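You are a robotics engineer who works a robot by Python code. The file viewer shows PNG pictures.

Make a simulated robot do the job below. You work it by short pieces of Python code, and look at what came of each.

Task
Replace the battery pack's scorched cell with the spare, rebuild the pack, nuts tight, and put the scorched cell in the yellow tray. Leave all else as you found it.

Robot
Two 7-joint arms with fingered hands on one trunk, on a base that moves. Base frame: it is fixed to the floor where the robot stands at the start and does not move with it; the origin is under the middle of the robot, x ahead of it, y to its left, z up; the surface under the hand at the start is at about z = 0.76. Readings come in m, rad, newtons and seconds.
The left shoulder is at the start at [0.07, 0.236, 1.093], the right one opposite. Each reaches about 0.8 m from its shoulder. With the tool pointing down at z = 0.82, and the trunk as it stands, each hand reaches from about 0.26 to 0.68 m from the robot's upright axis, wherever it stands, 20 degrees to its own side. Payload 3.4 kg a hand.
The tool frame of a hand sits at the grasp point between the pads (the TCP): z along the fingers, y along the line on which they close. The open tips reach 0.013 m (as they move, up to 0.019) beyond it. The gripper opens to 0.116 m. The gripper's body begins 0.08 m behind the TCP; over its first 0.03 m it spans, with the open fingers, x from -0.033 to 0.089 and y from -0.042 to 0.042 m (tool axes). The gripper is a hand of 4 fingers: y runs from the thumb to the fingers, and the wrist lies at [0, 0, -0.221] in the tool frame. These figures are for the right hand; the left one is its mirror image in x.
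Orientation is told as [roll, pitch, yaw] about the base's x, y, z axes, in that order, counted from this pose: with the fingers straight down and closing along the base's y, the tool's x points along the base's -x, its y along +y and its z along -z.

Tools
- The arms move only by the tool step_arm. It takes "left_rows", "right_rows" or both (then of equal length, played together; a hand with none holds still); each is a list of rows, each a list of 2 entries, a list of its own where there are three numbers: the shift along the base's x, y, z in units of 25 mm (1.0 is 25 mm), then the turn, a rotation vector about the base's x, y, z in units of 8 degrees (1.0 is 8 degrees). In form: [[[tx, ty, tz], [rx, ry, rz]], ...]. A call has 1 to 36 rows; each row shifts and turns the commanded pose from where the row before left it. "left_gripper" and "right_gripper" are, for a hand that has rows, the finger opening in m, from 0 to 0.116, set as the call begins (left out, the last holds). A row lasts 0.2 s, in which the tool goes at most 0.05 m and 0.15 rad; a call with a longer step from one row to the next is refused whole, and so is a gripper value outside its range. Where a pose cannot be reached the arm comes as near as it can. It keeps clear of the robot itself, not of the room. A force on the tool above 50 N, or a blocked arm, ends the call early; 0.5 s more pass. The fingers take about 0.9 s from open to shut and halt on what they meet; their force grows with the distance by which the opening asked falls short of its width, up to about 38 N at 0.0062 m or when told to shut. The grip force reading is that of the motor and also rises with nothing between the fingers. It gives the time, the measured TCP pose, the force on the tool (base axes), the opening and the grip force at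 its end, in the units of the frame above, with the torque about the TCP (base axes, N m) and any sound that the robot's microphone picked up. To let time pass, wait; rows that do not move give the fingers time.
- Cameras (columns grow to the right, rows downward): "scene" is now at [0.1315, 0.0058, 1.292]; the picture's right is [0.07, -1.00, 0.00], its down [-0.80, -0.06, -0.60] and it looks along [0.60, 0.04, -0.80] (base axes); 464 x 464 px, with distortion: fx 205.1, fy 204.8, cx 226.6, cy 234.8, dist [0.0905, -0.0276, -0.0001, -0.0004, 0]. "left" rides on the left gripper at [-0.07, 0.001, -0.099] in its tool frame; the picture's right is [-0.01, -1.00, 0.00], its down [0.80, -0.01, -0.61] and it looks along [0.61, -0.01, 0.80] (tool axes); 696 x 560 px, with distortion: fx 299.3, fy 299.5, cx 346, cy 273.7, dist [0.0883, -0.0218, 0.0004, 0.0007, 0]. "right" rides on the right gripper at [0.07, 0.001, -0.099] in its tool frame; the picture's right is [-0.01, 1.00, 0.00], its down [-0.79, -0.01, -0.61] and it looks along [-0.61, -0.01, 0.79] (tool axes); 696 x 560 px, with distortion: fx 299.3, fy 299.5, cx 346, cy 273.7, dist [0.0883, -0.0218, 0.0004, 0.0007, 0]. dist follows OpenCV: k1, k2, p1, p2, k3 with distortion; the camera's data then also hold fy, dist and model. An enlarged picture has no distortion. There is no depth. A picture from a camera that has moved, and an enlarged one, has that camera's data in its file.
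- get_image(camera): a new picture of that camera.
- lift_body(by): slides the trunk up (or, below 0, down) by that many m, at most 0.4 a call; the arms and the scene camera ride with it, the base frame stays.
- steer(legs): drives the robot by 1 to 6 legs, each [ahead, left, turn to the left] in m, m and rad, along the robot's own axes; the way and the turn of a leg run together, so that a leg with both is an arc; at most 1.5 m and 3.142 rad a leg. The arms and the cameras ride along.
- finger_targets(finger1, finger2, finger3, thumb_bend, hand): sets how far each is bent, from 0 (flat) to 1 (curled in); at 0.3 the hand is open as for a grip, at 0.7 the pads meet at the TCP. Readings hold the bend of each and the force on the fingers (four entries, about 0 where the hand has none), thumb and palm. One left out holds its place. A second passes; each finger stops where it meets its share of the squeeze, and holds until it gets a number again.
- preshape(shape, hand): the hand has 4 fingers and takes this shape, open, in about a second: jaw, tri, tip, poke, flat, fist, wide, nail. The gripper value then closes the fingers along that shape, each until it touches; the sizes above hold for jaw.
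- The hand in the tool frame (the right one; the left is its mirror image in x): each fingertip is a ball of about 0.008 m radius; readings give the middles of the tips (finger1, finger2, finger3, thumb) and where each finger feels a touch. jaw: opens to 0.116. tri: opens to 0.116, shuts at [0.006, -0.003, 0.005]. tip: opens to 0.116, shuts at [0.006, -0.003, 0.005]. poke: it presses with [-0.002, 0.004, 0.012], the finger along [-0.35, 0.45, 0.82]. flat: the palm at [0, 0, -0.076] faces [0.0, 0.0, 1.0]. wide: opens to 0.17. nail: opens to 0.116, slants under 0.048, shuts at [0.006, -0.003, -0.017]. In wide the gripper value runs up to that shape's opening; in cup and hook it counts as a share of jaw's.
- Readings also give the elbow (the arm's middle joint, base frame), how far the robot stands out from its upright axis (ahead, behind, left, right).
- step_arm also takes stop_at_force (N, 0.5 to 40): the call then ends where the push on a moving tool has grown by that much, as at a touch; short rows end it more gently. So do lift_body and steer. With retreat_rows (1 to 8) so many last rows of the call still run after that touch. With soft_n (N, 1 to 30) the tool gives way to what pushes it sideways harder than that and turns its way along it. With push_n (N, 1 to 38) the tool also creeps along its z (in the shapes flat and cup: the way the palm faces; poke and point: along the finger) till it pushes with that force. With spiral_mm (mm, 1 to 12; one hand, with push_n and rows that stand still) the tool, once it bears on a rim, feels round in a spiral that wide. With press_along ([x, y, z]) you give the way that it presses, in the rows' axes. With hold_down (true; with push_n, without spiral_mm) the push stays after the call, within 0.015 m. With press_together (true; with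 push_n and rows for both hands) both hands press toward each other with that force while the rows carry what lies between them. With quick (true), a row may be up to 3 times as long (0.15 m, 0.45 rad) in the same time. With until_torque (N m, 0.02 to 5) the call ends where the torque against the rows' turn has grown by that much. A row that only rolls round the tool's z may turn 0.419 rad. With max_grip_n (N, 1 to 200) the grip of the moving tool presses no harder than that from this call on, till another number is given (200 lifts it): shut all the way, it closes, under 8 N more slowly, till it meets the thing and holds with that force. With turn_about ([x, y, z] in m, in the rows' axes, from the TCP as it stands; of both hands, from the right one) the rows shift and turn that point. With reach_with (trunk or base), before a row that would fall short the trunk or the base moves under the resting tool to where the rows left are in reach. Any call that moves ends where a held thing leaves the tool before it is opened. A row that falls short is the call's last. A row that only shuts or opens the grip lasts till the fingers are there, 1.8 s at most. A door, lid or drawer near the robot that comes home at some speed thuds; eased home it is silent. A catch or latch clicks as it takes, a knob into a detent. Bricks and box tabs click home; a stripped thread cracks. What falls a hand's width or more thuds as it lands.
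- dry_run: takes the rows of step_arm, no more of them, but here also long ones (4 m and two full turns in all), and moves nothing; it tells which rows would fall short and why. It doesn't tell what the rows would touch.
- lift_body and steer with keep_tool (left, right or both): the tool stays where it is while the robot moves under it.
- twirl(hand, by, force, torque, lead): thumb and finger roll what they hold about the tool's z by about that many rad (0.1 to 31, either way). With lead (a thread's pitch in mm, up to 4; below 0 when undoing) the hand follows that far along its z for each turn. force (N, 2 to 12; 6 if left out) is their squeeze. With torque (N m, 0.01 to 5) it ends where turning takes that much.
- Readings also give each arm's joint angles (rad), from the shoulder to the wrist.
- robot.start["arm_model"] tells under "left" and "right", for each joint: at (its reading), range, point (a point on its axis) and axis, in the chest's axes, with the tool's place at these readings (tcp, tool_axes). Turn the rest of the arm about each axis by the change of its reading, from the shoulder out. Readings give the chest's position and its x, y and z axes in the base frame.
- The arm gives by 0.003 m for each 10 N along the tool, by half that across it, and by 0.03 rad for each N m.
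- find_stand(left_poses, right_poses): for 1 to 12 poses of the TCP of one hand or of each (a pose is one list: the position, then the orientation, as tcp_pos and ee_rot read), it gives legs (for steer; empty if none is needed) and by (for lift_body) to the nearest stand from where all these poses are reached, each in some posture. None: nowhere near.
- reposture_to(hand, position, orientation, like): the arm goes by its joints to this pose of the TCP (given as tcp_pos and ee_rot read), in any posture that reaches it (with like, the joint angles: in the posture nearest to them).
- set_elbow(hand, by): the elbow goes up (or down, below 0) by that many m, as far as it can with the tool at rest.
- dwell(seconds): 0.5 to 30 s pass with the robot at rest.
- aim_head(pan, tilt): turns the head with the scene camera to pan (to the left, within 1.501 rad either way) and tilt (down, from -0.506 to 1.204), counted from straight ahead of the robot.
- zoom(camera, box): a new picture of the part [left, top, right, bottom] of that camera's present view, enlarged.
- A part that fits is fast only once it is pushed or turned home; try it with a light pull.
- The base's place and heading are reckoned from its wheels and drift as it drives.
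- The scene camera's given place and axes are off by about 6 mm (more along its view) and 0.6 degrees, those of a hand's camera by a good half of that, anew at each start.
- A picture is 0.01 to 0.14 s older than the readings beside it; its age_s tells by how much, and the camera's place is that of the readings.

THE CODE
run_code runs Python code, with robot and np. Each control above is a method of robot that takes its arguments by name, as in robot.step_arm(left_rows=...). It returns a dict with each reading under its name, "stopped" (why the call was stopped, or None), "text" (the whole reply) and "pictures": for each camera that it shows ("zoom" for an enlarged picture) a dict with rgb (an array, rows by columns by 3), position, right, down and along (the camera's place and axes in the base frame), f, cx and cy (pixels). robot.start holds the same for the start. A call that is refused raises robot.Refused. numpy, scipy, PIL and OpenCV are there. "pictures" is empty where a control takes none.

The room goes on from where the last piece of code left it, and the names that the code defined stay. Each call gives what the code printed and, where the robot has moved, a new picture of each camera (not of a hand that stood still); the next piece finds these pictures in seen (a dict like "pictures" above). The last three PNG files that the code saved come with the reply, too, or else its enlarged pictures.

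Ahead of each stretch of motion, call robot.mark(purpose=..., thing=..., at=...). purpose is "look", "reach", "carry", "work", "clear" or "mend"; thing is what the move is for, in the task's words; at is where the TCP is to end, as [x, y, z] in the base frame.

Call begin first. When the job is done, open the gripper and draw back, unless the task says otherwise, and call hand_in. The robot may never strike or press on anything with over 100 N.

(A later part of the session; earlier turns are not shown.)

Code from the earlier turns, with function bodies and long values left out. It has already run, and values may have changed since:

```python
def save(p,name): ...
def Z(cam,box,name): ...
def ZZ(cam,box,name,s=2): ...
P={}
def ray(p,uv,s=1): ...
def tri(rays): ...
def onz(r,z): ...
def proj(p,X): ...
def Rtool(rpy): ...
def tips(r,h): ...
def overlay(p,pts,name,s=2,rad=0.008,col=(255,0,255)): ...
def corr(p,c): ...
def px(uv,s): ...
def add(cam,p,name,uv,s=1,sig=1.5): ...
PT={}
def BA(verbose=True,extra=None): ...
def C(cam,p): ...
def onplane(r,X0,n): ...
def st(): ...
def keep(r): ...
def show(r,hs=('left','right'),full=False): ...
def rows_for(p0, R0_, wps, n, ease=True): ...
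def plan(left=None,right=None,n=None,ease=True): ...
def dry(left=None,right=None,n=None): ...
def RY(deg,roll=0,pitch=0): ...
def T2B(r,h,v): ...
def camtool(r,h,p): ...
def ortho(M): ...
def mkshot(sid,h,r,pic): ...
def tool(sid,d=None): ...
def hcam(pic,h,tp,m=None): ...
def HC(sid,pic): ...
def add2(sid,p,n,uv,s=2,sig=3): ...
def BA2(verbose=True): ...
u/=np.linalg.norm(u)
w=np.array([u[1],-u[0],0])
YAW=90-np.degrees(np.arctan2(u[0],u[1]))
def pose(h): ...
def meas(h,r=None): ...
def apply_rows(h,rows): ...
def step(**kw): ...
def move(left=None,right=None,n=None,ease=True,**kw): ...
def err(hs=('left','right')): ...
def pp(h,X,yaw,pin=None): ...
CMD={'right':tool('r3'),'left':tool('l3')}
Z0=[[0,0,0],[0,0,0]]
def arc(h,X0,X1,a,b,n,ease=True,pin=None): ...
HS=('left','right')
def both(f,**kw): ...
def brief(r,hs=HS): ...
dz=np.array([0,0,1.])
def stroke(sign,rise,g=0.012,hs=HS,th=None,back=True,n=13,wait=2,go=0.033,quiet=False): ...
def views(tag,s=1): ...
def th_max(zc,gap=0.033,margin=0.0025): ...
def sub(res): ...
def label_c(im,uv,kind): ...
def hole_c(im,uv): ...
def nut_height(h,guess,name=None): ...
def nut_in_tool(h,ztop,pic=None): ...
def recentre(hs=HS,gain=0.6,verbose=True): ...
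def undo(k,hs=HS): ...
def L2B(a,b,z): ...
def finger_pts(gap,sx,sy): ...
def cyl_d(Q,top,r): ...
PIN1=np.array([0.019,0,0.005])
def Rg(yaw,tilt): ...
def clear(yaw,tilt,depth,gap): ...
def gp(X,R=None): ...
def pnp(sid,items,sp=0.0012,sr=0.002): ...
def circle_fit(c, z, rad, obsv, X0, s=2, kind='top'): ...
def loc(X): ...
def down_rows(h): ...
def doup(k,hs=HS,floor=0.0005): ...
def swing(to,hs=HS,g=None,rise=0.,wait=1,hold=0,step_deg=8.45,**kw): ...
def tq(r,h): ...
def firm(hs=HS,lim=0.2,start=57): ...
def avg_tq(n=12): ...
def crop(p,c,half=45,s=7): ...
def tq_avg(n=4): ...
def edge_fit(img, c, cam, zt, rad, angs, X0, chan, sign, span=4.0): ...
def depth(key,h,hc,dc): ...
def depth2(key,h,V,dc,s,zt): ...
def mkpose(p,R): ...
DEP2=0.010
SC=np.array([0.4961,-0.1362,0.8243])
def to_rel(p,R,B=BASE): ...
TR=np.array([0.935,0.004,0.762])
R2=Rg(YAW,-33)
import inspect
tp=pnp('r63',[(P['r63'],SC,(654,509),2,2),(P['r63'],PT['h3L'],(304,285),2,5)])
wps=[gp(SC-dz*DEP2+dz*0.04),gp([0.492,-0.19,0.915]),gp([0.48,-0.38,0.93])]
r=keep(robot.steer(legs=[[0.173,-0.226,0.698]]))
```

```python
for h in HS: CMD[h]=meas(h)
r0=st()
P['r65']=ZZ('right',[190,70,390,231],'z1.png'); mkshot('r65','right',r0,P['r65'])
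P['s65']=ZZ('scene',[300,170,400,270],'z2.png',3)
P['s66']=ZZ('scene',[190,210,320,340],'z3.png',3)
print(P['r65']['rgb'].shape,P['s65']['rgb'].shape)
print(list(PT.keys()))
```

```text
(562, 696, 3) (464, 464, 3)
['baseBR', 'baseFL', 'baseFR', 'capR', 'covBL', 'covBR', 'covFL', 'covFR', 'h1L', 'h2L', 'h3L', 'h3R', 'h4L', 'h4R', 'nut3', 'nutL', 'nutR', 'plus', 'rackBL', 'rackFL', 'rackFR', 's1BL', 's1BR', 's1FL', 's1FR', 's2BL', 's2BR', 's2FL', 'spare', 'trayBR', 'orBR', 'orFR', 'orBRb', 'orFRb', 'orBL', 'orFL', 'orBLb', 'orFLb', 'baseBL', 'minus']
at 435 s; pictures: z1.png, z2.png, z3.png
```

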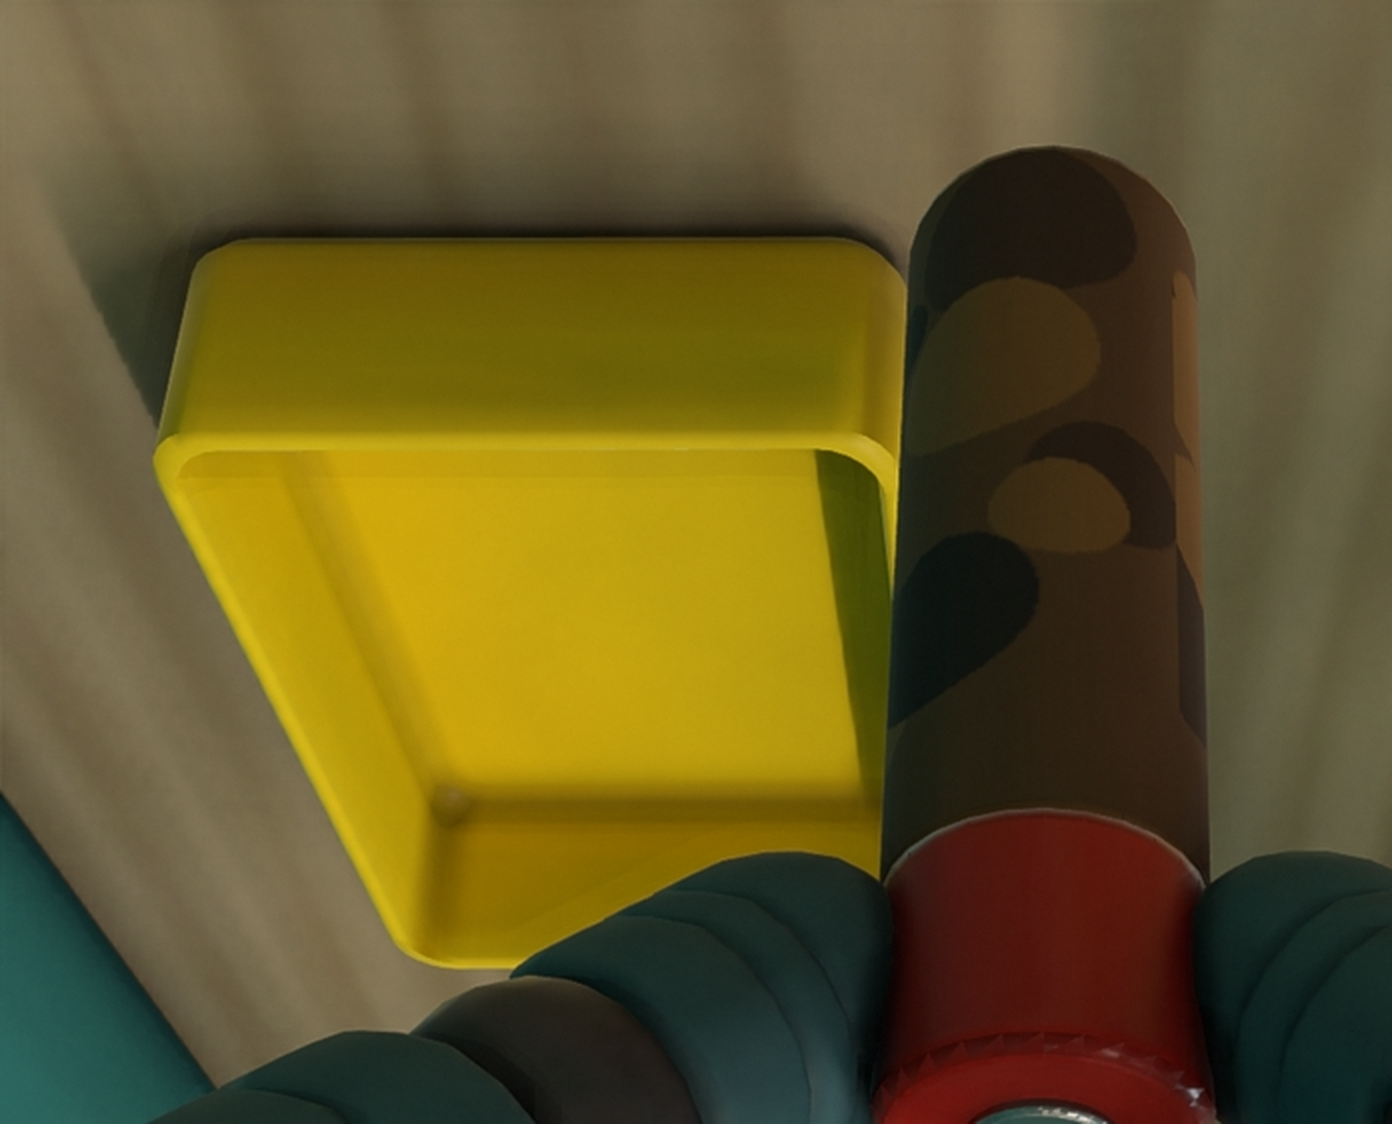

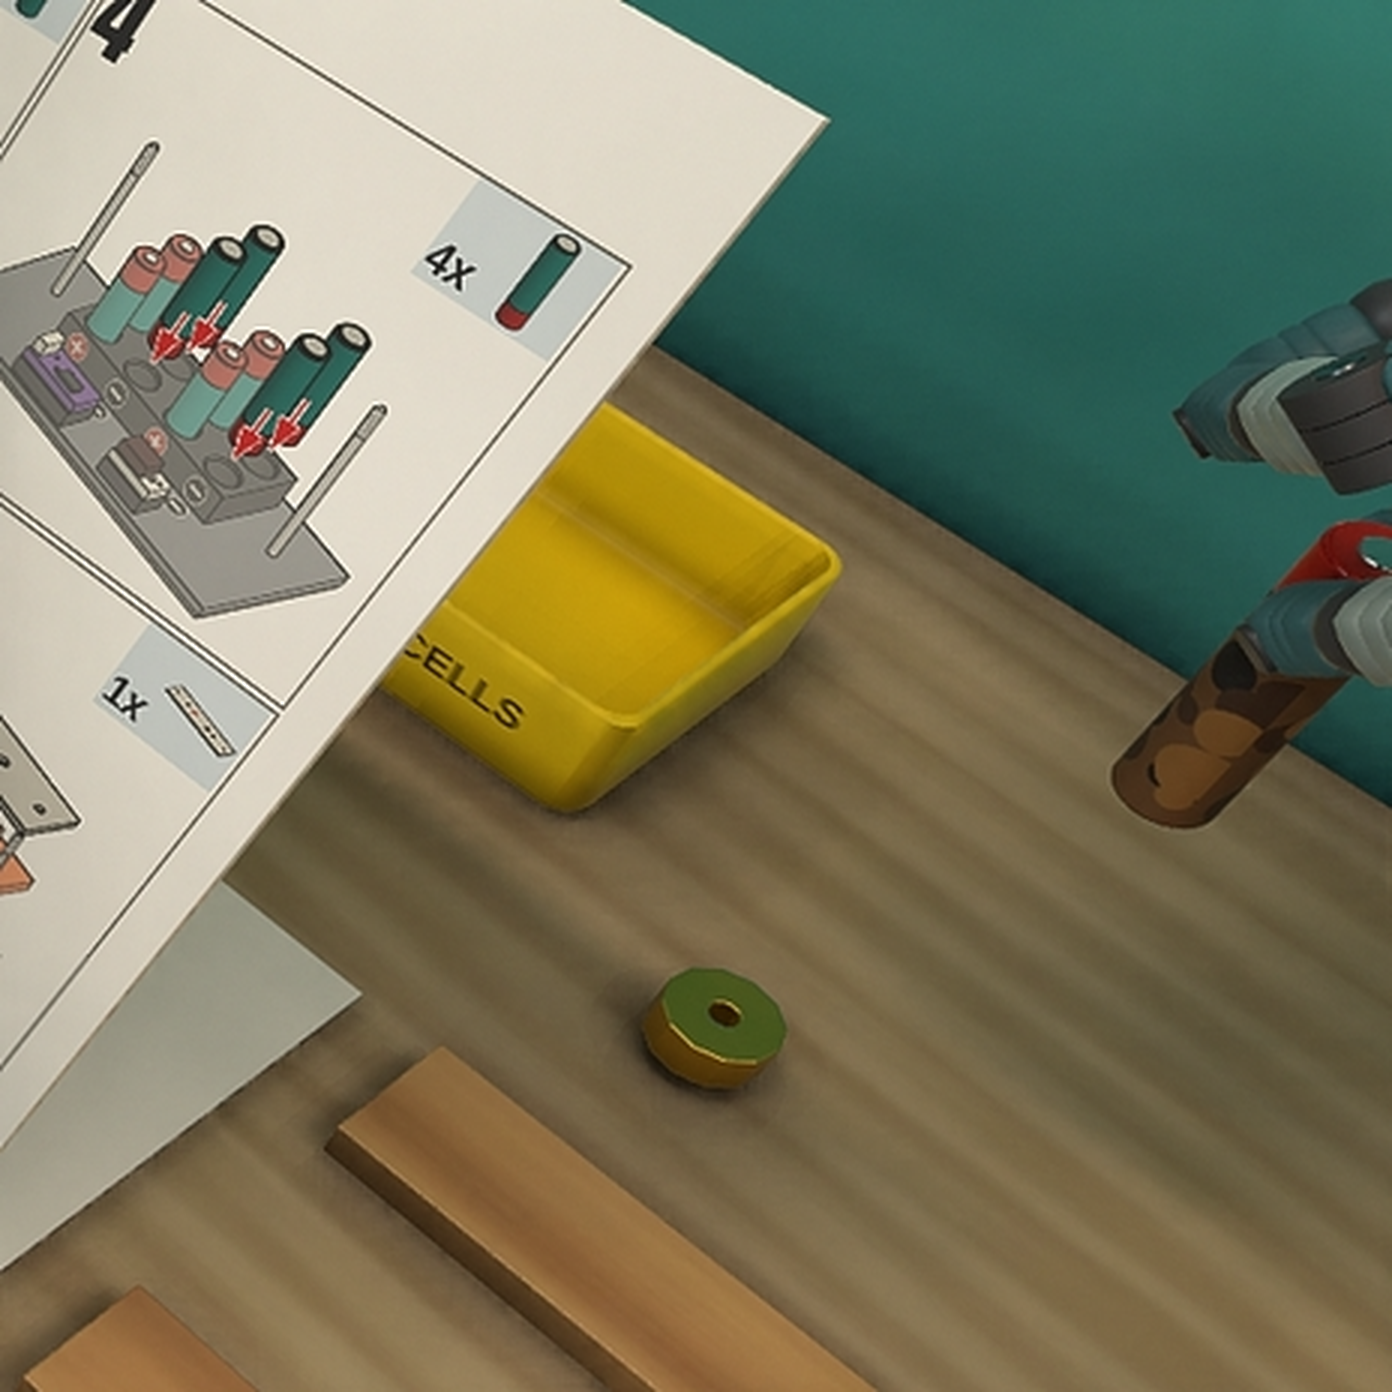

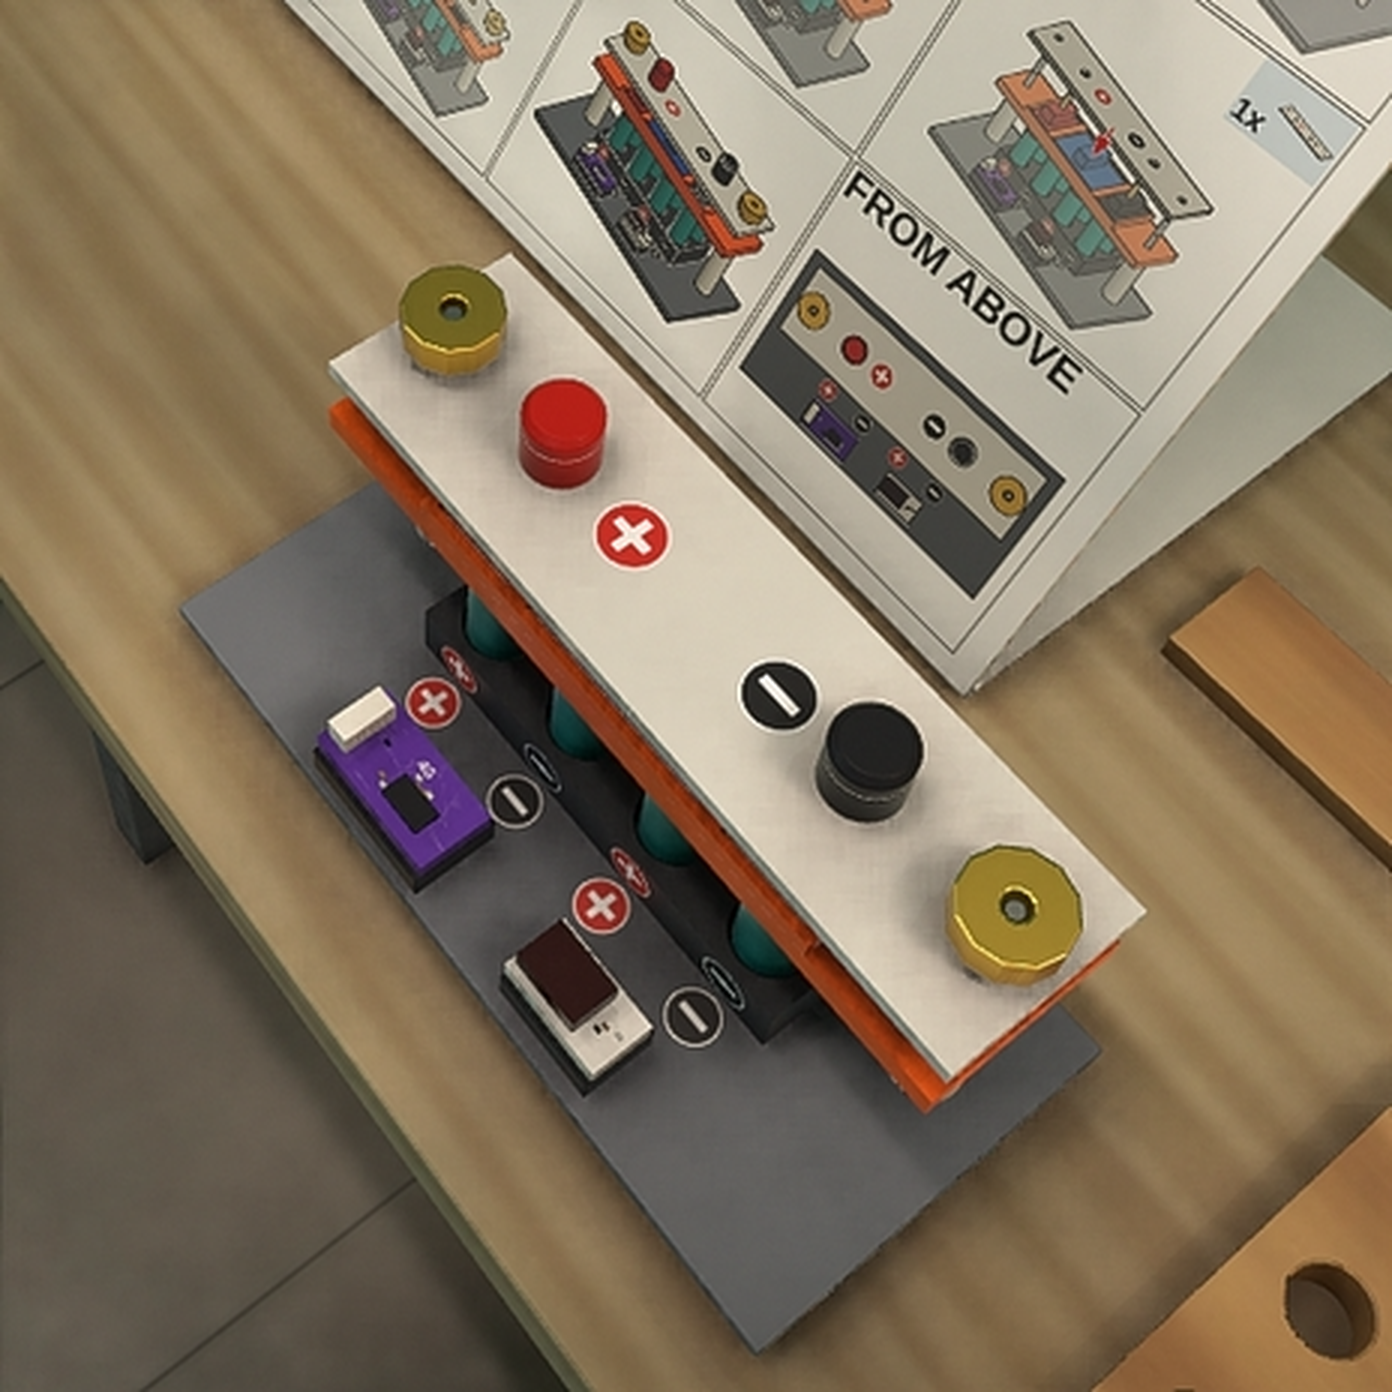

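```python
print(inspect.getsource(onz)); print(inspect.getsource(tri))
hc=HC('r65',P['r65']); sc=C('scene',P['s65'])
def uw(X): return np.round([X@u,X@w,X[2]],4)
for nm,uv,z in [('base near L',(245,238),0.762),('base near R',(830,237),0.762),('rim near mid',(500,440),0.794),('rim back a',(170,485),0.794),('rim back b',(395,935),0.794),('rim far',(480,964),0.794),('rim front',(892,500),0.794),('floor far',(650,800),0.763),('floor back',(380,640),0.763)]:
    X=onz(hc,uv,z,2); print(nm,X,uw(X))
print('tri BR',uw(tri([(hc,(168,448),2),(sc,(835,565),3)])[0] if isinstance(tri([(hc,(168,448),2),(sc,(835,565),3)]),tuple) else tri([(hc,(168,448),2),(sc,(835,565),3)])))
print('tri FR',tri([(hc,(882,452),2),(sc,(622,722),3)]))
print('TR',uw(TR))
print('pinch',uw(CMD['right'][0]+CMD['right'][1]@PIN1))
print('sheet top corner', onz(sc,(829,120),1.01,3), uw(onz(sc,(829,120),1.01,3)))
print('nut3',onz(sc,(724,1013),PT['nut3'][2],3),PT['nut3'])
```

```text
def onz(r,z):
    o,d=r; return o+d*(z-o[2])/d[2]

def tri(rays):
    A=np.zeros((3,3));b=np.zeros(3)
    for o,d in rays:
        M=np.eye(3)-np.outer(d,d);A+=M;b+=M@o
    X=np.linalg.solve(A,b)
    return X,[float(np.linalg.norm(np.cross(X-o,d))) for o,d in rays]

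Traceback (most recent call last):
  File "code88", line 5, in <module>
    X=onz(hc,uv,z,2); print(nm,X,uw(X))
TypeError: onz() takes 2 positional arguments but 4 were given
at 435 s; pictures: none, as the robot has not moved
```

```python
for nm,uv,z in [('base near L',(245,238),0.762),('base near R',(830,237),0.762),('rim near mid',(500,440),0.794),('rim back a',(170,485),0.794),('rim back b',(395,935),0.794),('rim far',(480,964),0.794),('rim front',(892,500),0.794),('floor far',(650,800),0.763),('floor back',(380,640),0.763)]:
    X=onz(ray(hc,uv,2),z); print(nm,X,uw(X))
X,e=tri([ray(hc,(168,448),2),ray(sc,(835,565),3)]); print('BR',X,uw(X),e)
X,e=tri([ray(hc,(882,452),2),ray(sc,(622,722),3)]); print('FR',X,uw(X),e)
print('TR',uw(TR))
print('pinch',uw(CMD['right'][0]+CMD['right'][1]@PIN1))
X=onz(ray(sc,(829,120),3),1.01); print('sheet top corner', X, uw(X))
print('nut3',onz(ray(sc,(724,1013),3),PT['nut3'][2]),PT['nut3'])
pf=seen['right']; hf=HC('r65',pf)
print('nut3 hand',onz(ray(hf,(361,38),1),PT['nut3'][2]))
print(tri([ray(hf,(361,38),1),ray(sc,(724,1013),3)]))
```

```text
base near L [ 0.9579 -0.0513  0.762 ] [0.1081 0.9532 0.762 ]
base near R [ 0.8868 -0.0396  0.762 ] [0.1079 0.8811 0.762 ]
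rim near mid [ 0.9243 -0.0446  0.794 ] [0.1092 0.9189 0.794 ]
rim back a [ 0.9663 -0.0448  0.794 ] [0.116  0.9604 0.794 ]
rim back b [0.9818 0.0466 0.794 ] [0.2087 0.9605 0.794 ]
rim far [0.9717 0.0566 0.794 ] [0.2168 0.9489 0.794 ]
rim front [ 0.8809 -0.0281  0.794 ] [0.1183 0.8734 0.794 ]
floor far [0.9454 0.0583 0.763 ] [0.2142 0.9226 0.763 ]
floor back [0.9729 0.0152 0.763 ] [0.1763 0.9569 0.763 ]
BR [ 0.9643 -0.0491  0.7931] [0.1114 0.9591 0.7931] [0.0001498331021482175, 0.00014983310214850007]
FR [ 0.8806 -0.0352  0.7945] [0.1112 0.8742 0.7945] [0.0006046530438359504, 0.0006046530438357691]
TR [0.1589 0.9214 0.762 ]
pinch [0.0187 0.8536 0.9292]
sheet top corner [ 0.7818 -0.0175  1.01  ] [0.1123 0.7739 1.01  ]
nut3 [ 0.8408 -0.0878  0.7732] [ 0.8422 -0.0927  0.7732]
nut3 hand [ 0.8376 -0.088   0.7732]
(array([ 0.838 , -0.0884,  0.7753]), [0.0008960647601672551, 0.0008960647601672213])
at 435 s; pictures: none, as the robot has not moved
```

```python
tp=tool('r65')
def to_tool_plane(uv,x=0.019):
    o,d=ray(hf,uv,1); o=tp[1].T@(o-tp[0]); d=tp[1].T@d
    return np.round(o+d*(x-o[0])/d[0],4)
for nm,uv in [('L tip outer',(290,198)),('L dist outer',(262,215)),('L mid link outer',(215,232)),('L mid joint outer',(165,252)),('L mid joint outer2',(145,275)),('L prox outer',(115,350)),
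              ('R tip outer',(392,197)),('R dist outer',(418,212)),('R link outer',(460,227)),('R mid joint outer',(505,243)),('R mid joint outer2',(540,265)),('R prox',(558,360))]:
    print(nm,to_tool_plane(uv))
UC=0.188; WC=0.917; ZF=0.763; Lc=0.0546
def pin(phi,press=0.0):
    f=np.radians(phi)
    return u*(UC+0.009*np.cos(f)-Lc*np.sin(f))+w*WC+dz*(ZF+0.009*np.sin(f)+Lc*np.cos(f)-press)
print(np.linalg.norm(u),u@w)
for T0 in (-55,-50):
    RA=Rg(YAW,T0); ph=-T0-30
    wps=[gp(u*0.11+w*0.905+dz*0.885,Rg(YAW,-42)),gp(pin(ph)+dz*0.035,RA),gp(pin(ph),RA),gp(pin(50),Rg(YAW,-45)),gp(pin(75),Rg(YAW,-35))]
    print(T0,robot.dry_run(**plan(right=wps,n=20))['text'])
```

```text
L tip outer [ 0.019  -0.021   0.0197]
L dist outer [ 0.019  -0.0293  0.0038]
L mid link outer [ 0.019  -0.0423 -0.0093]
L mid joint outer [ 0.019  -0.053  -0.0218]
L mid joint outer2 [ 0.019  -0.0529 -0.0334]
L prox outer [ 0.019  -0.0454 -0.059 ]
R tip outer [0.019  0.0222 0.0205]
R dist outer [0.019  0.0305 0.0061]
R link outer [ 0.019   0.0429 -0.006 ]
R mid joint outer [ 0.019   0.0538 -0.0169]
R mid joint outer2 [ 0.019   0.0584 -0.029 ]
R prox [ 0.019   0.0455 -0.0616]
1.0 1.2542026307704228e-17
-55 every row is in reach
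right fingertips at the last pose, as now bent (base frame): [[0.913, -0.014, 0.787], [0.927, 0.014, 0.812], [0.938, 0.012, 0.812], [0.94, -0.017, 0.787]]
-50 every row is in reach
right fingertips at the last pose, as now bent (base frame): [[0.912, -0.014, 0.787], [0.927, 0.014, 0.812], [0.938, 0.012, 0.812], [0.94, -0.017, 0.787]]
at 435 s; pictures: scene
```

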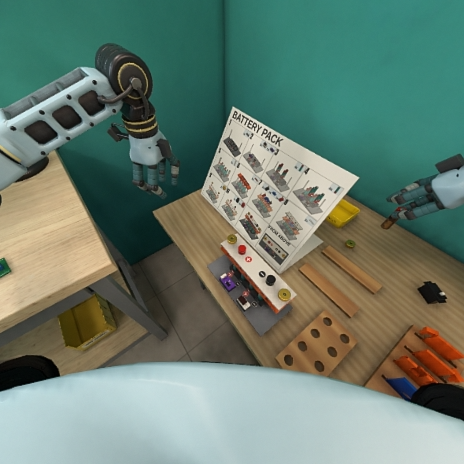

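```python
UC=0.186
RA=Rg(YAW,-52); ph=22
wps=[gp(u*0.10+w*0.903+dz*0.89,Rg(YAW,-42)),gp(pin(ph)+dz*0.028,RA)]
r=move(right=wps,n=9); brief(r,('right',)); print(r['right_tcp_pos'],CMD['right'][0],r['right_ee_rot'])
P['r66']=ZZ('right',[200,60,490,294],'z1.png'); mkshot('r66','right',r,P['r66'])
P['s67']=ZZ('scene',[310,170,400,260],'z2.png',3)
```

```text
t 437.5 None | r F[-0.1, 0.5, -0.5] M[-0.02, 0.0, -0.01] ff[15.8, 0.1, 0.1, 0.1] o0.011 z0.8653
[0.9355, 0.0291, 0.8653] [0.9344 0.0272 0.863 ] [-0.001, -0.905, 1.408]
at 438 s; pictures: scene, right, z1.png, z2.png
```

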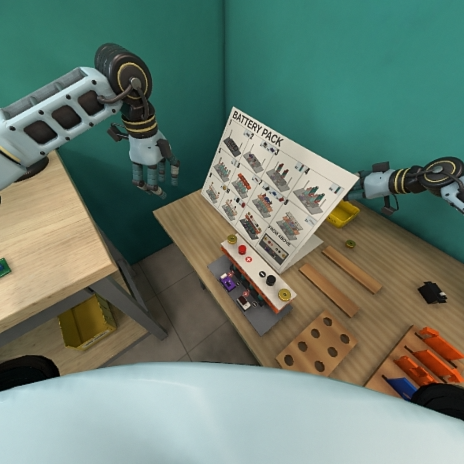

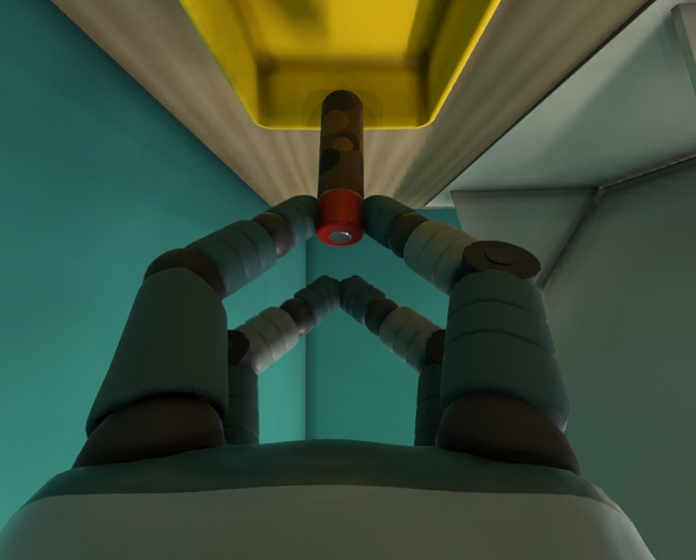

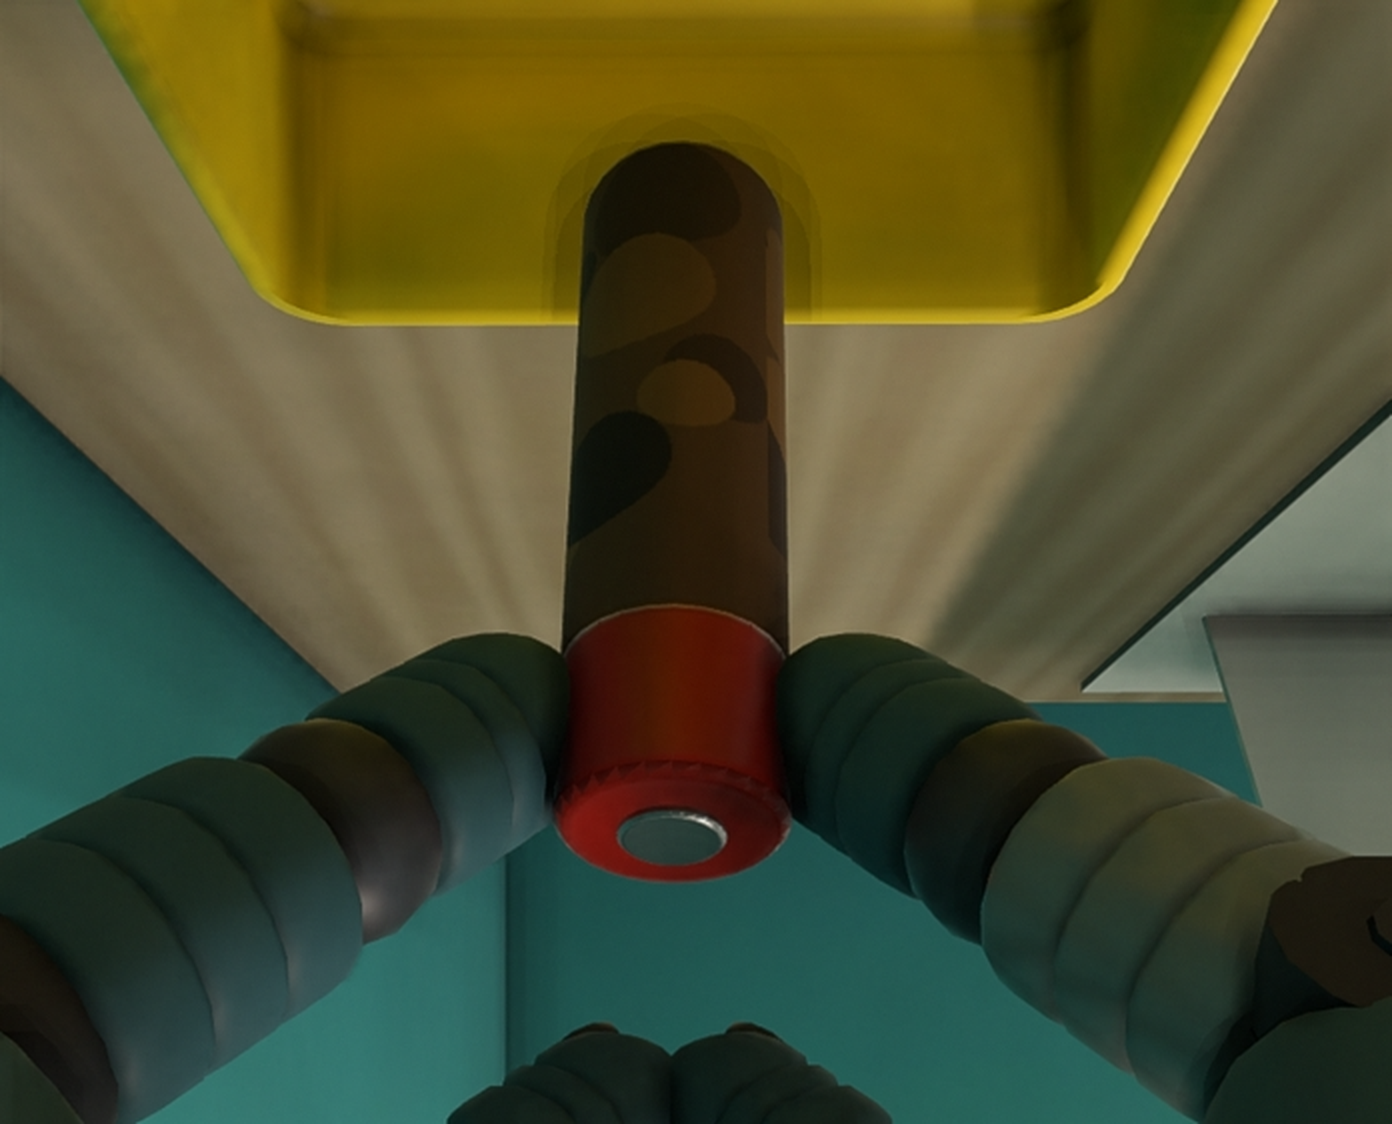

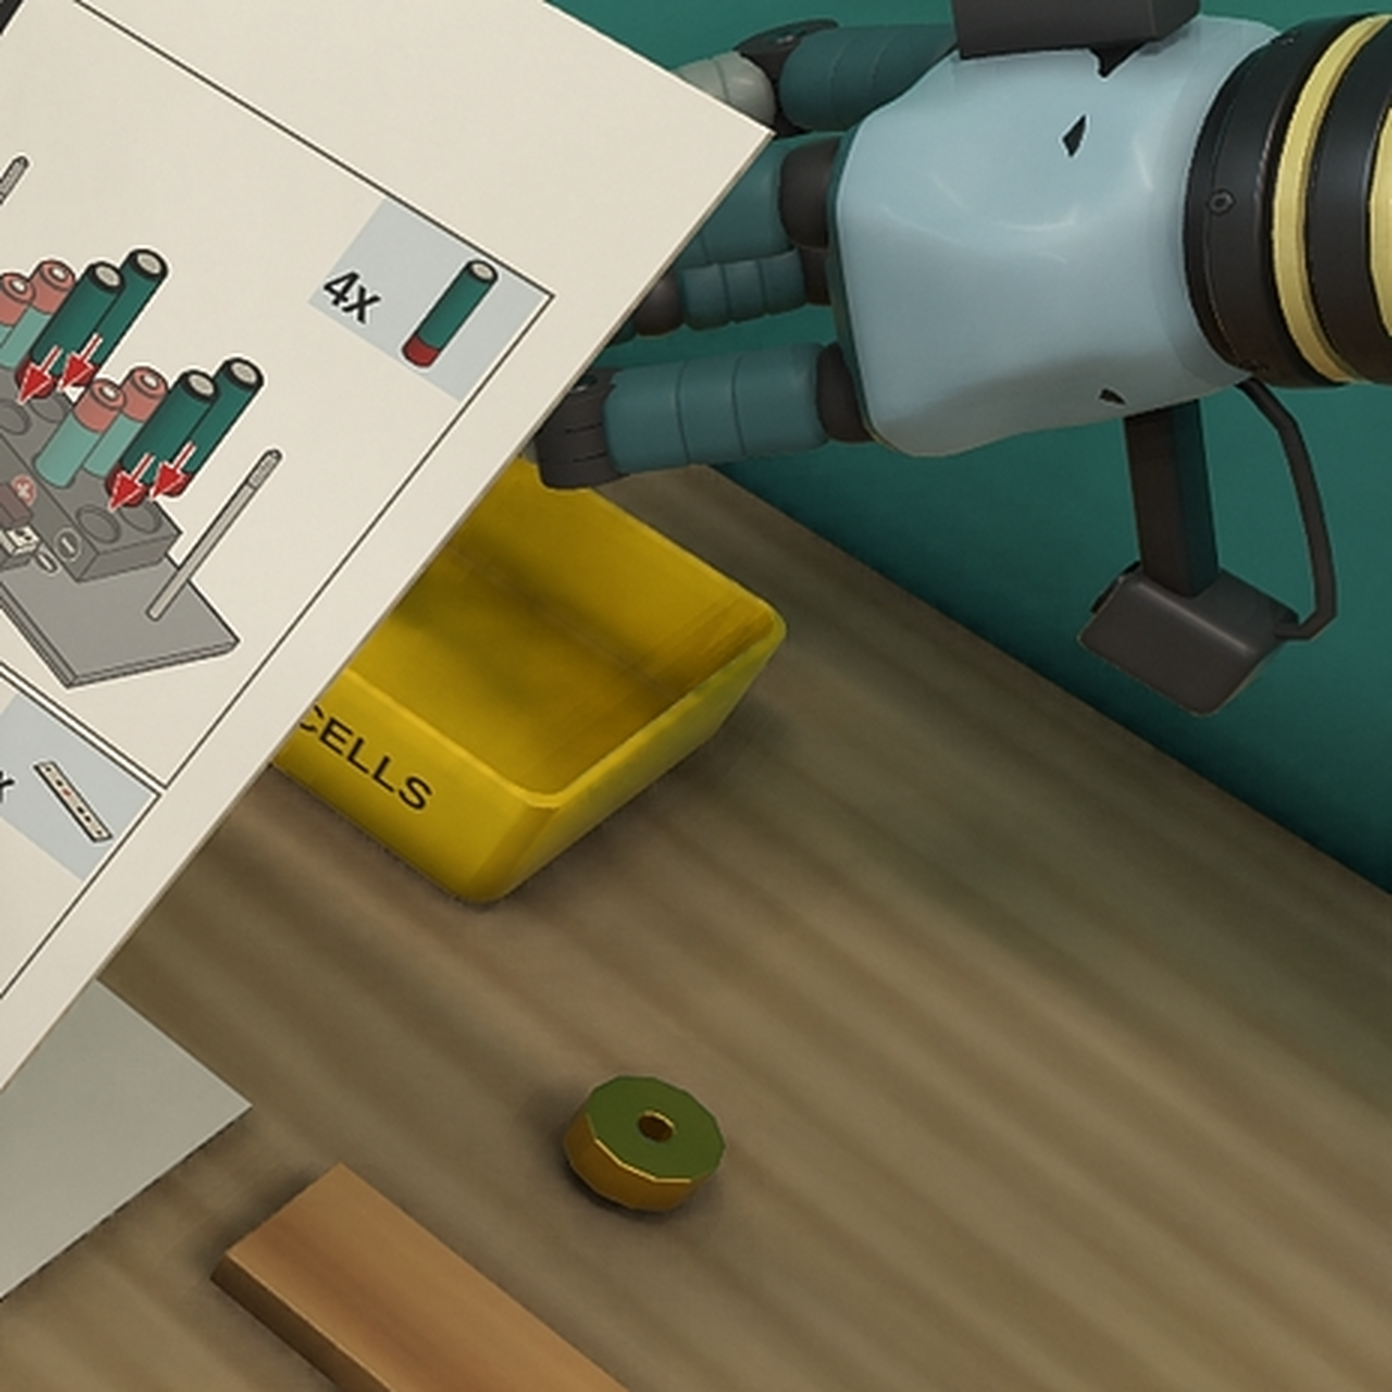

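```python
h6=HC('r66',P['r66'])
for nm,uv,z in [('rim far L',(400,325),0.794),('rim far R',(980,324),0.794),('rim left',(160,130),0.794),('rim right',(1205,130),0.794),('floor far',(690,30),0.763)]:
    print(nm,uw(onz(ray(h6,uv,2),z)))
t6=tool('r66'); print('pinch',uw(t6[0]+t6[1]@PIN1), uw(CMD['right'][0]+CMD['right'][1]@PIN1))
far=onz(ray(h6,(690,325),2),0.794)@u
assert far>0.212
r=move(right=[gp(pin(ph,0.006),RA)],n=7,ease=False,stop_at_force=2.0); brief(r,('right',))
print(uw(CMD['right'][0]+CMD['right'][1]@PIN1), uw(pin(ph)))
```

```text
rim far L [0.22   0.9479 0.794 ]
rim far R [0.2199 0.8843 0.794 ]
rim left [0.1854 0.9614 0.794 ]
rim right [0.1855 0.8715 0.794 ]
floor far [0.2177 0.916  0.763 ]
pinch [0.1759 0.9176 0.8474] [0.1739 0.917  0.845 ]
t 439.6 stopped in row 7 (right hand): the force on the tool changed by as much as was asked; the commanded pose now lies on the row's line, as far along as the tool got | r F[0.5, 0.5, 0.6] M[-0.02, -0.02, 0.03] ff[16.4, 0.0, 0.0, 0.1] o0.011 z0.8351
[0.1748 0.9163 0.8166] [0.1739 0.917  0.817 ]
at 440 s; pictures: scene, right
```

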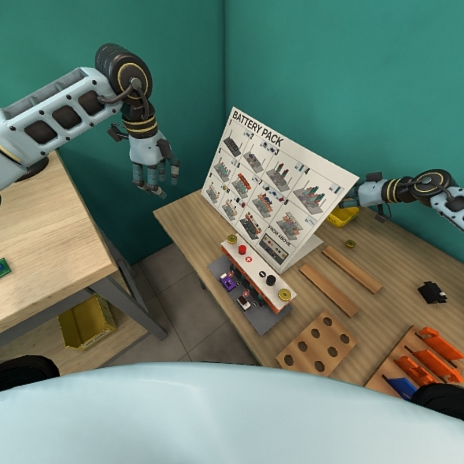

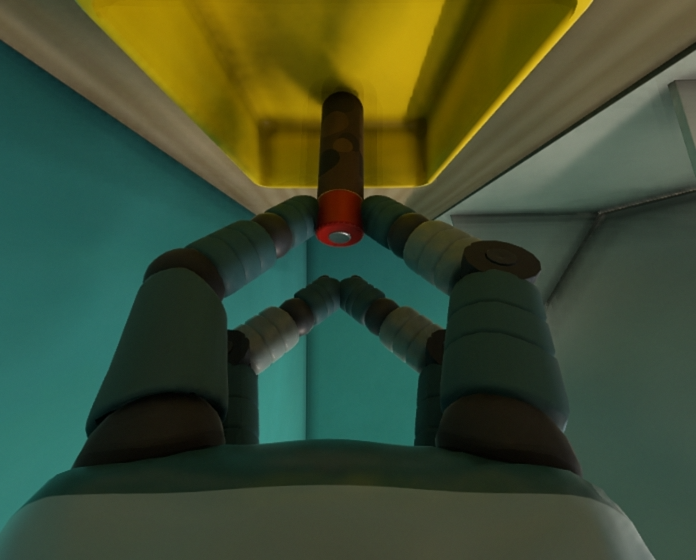

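```python
UC=0.1865; WC=0.9165
wps=[gp(pin(32,0.002),Rg(YAW,-50)),gp(pin(43,0.002),Rg(YAW,-47.5)),gp(pin(54,0.002),Rg(YAW,-45)),gp(pin(64,0.002),Rg(YAW,-43))]
r=move(right=wps,n=9,max_grip_n=6,stop_at_force=8); brief(r,('right',))
print(uw(CMD['right'][0]+CMD['right'][1]@PIN1), r.get('right_touch'), r['right_fingertips'])
P['s68']=ZZ('scene',[310,170,400,260],'z2.png',3)
```

```text
t 441.9 None | r F[0.2, -0.1, -0.3] M[0.04, 0.0, -0.04] ff[5.1, 0.1, 0.1, 0.0] o0.0091 z0.8106
[0.1414 0.9165 0.793 ] [[0.0183, 0.0088, 0.0033], None, None, [0.0181, -0.009, 0.0041]] [[0.019, 0.0113, 0.0028], [-0.0195, 0.0064, 0.0012], [-0.0187, -0.0071, 0.0015], [0.0182, -0.0117, 0.0049]]
at 442 s; pictures: scene, right, z2.png
```

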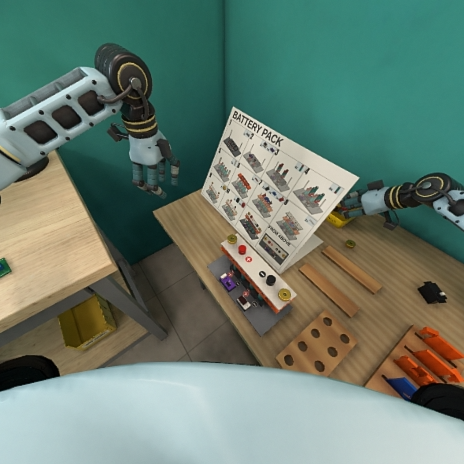

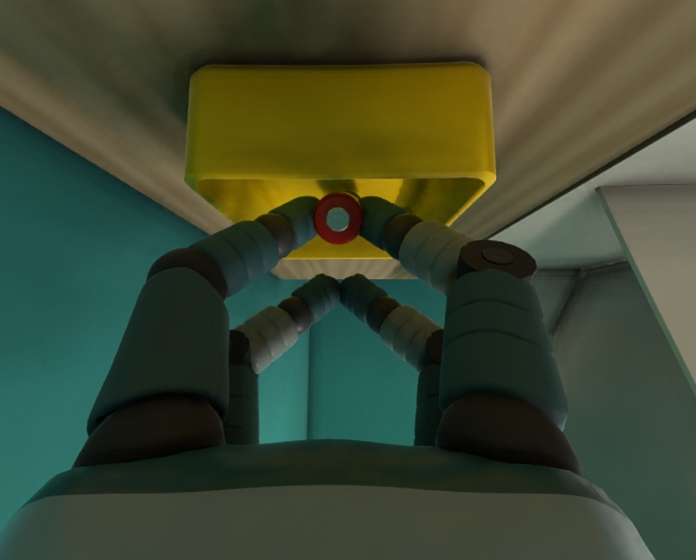

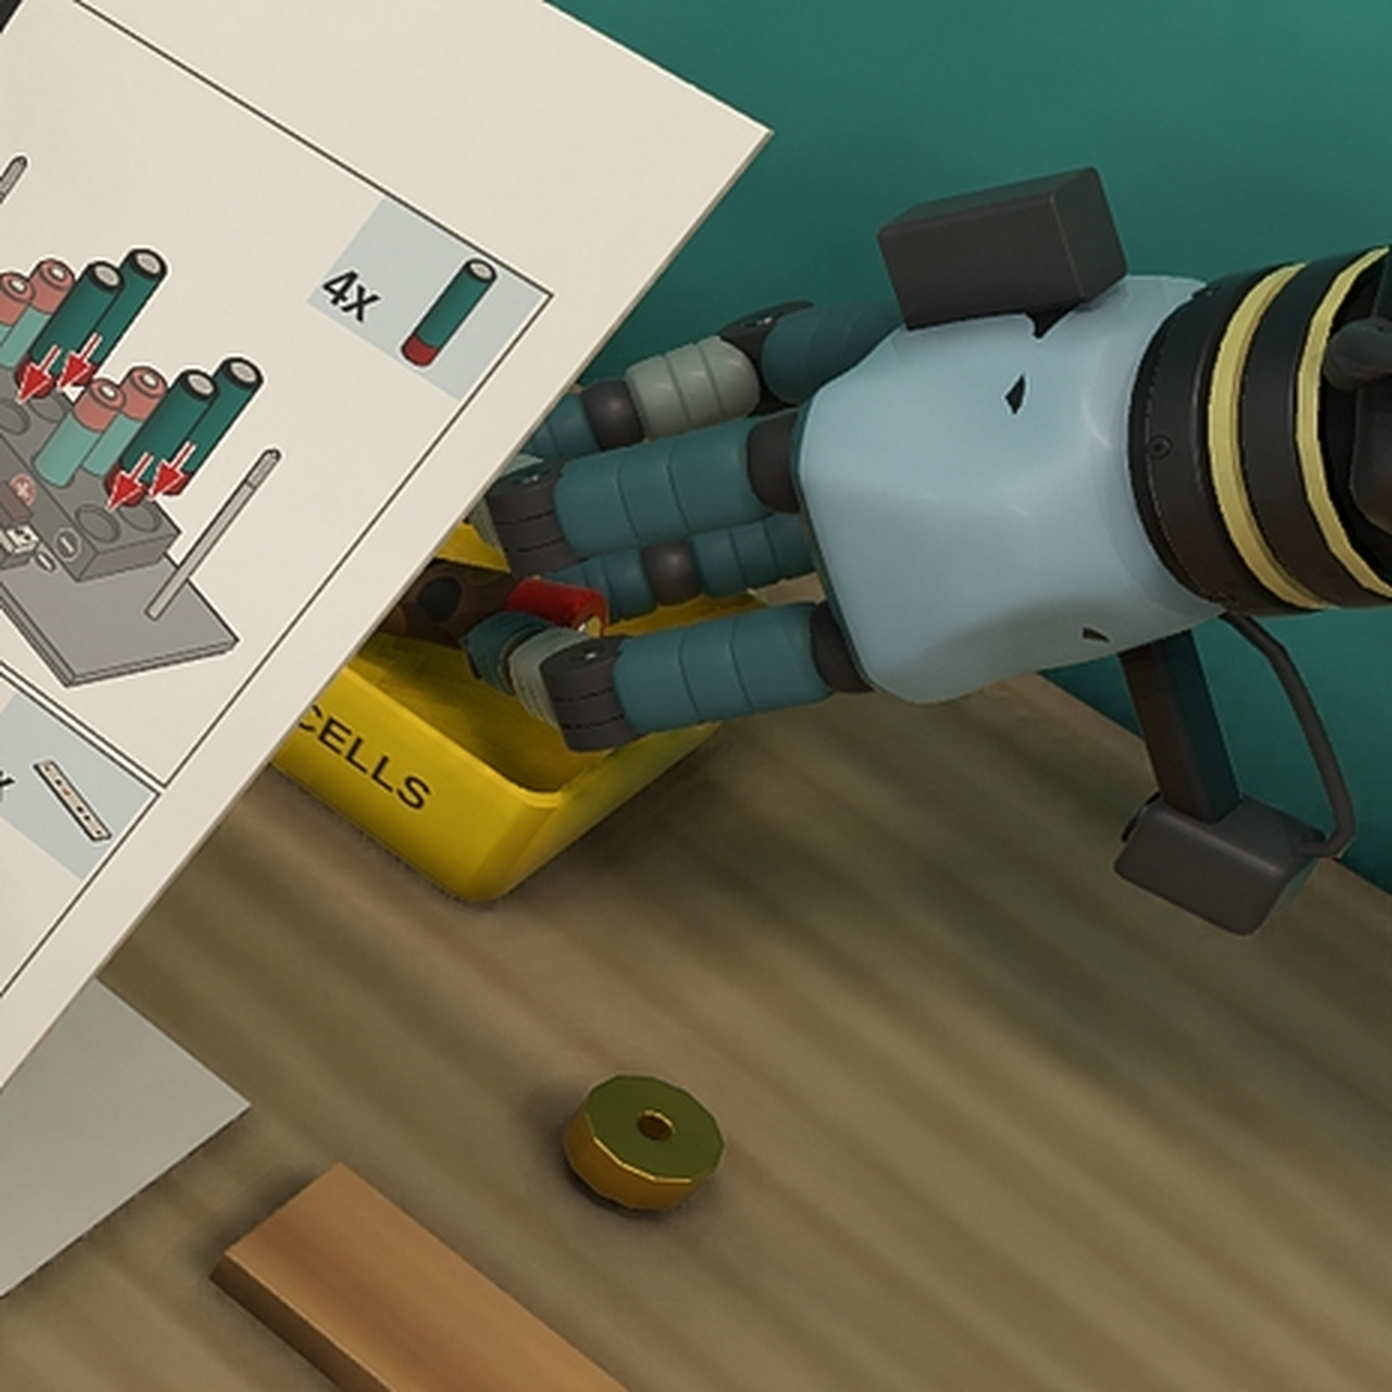

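```python
END=gp(u*0.04+w*0.895+dz*0.93,Rg(YAW,-25))
robot.mark(purpose='clear',thing='scorched cell',at=list(map(float,END[0])))
r=step(right_rows=[Z0]*3,right_gripper=0.026); brief(r,('right',)); print([l for l in r['text'].split('\n') if 'sound' in l or 'heard' in l])
assert max(r['right_finger forces'])<1.0
p0=CMD['right'][0]+CMD['right'][1]@PIN1
wps=[gp(p0+dz*0.035-u*0.005,Rg(YAW,-41)),END]
pl=plan(right=wps,n=10)
print(robot.dry_run(**pl)['text'])
r=step(right_rows=pl['right_rows'][:3]) if False else step(**pl)
brief(r,('right',)); print([l for l in r['text'].split('\n') if 'sound' in l or 'heard' in l])
P['r69']=ZZ('right',[230,60,430,221],'z1.png')
P['s69']=ZZ('scene',[310,170,400,260],'z2.png',3)
```

```text
t 443.4 None | r F[-0.6, -0.7, -0.2] M[0.03, 0.0, -0.02] ff[0.0, 0.0, 0.0, 0.0] o0.0264 z0.8104
[]
every row is in reach
right fingertips at the last pose, as now bent (base frame): [[0.869, -0.106, 0.932], [0.875, -0.071, 0.947], [0.916, -0.079, 0.947], [0.911, -0.112, 0.931]]
t 445.9 None | r F[0.7, -0.4, -0.7] M[0.03, 0.01, 0.01] ff[0.0, 0.1, 0.0, 0.0] o0.0265 z0.9443
[]
at 446 s; pictures: scene, right, z1.png, z2.png
```

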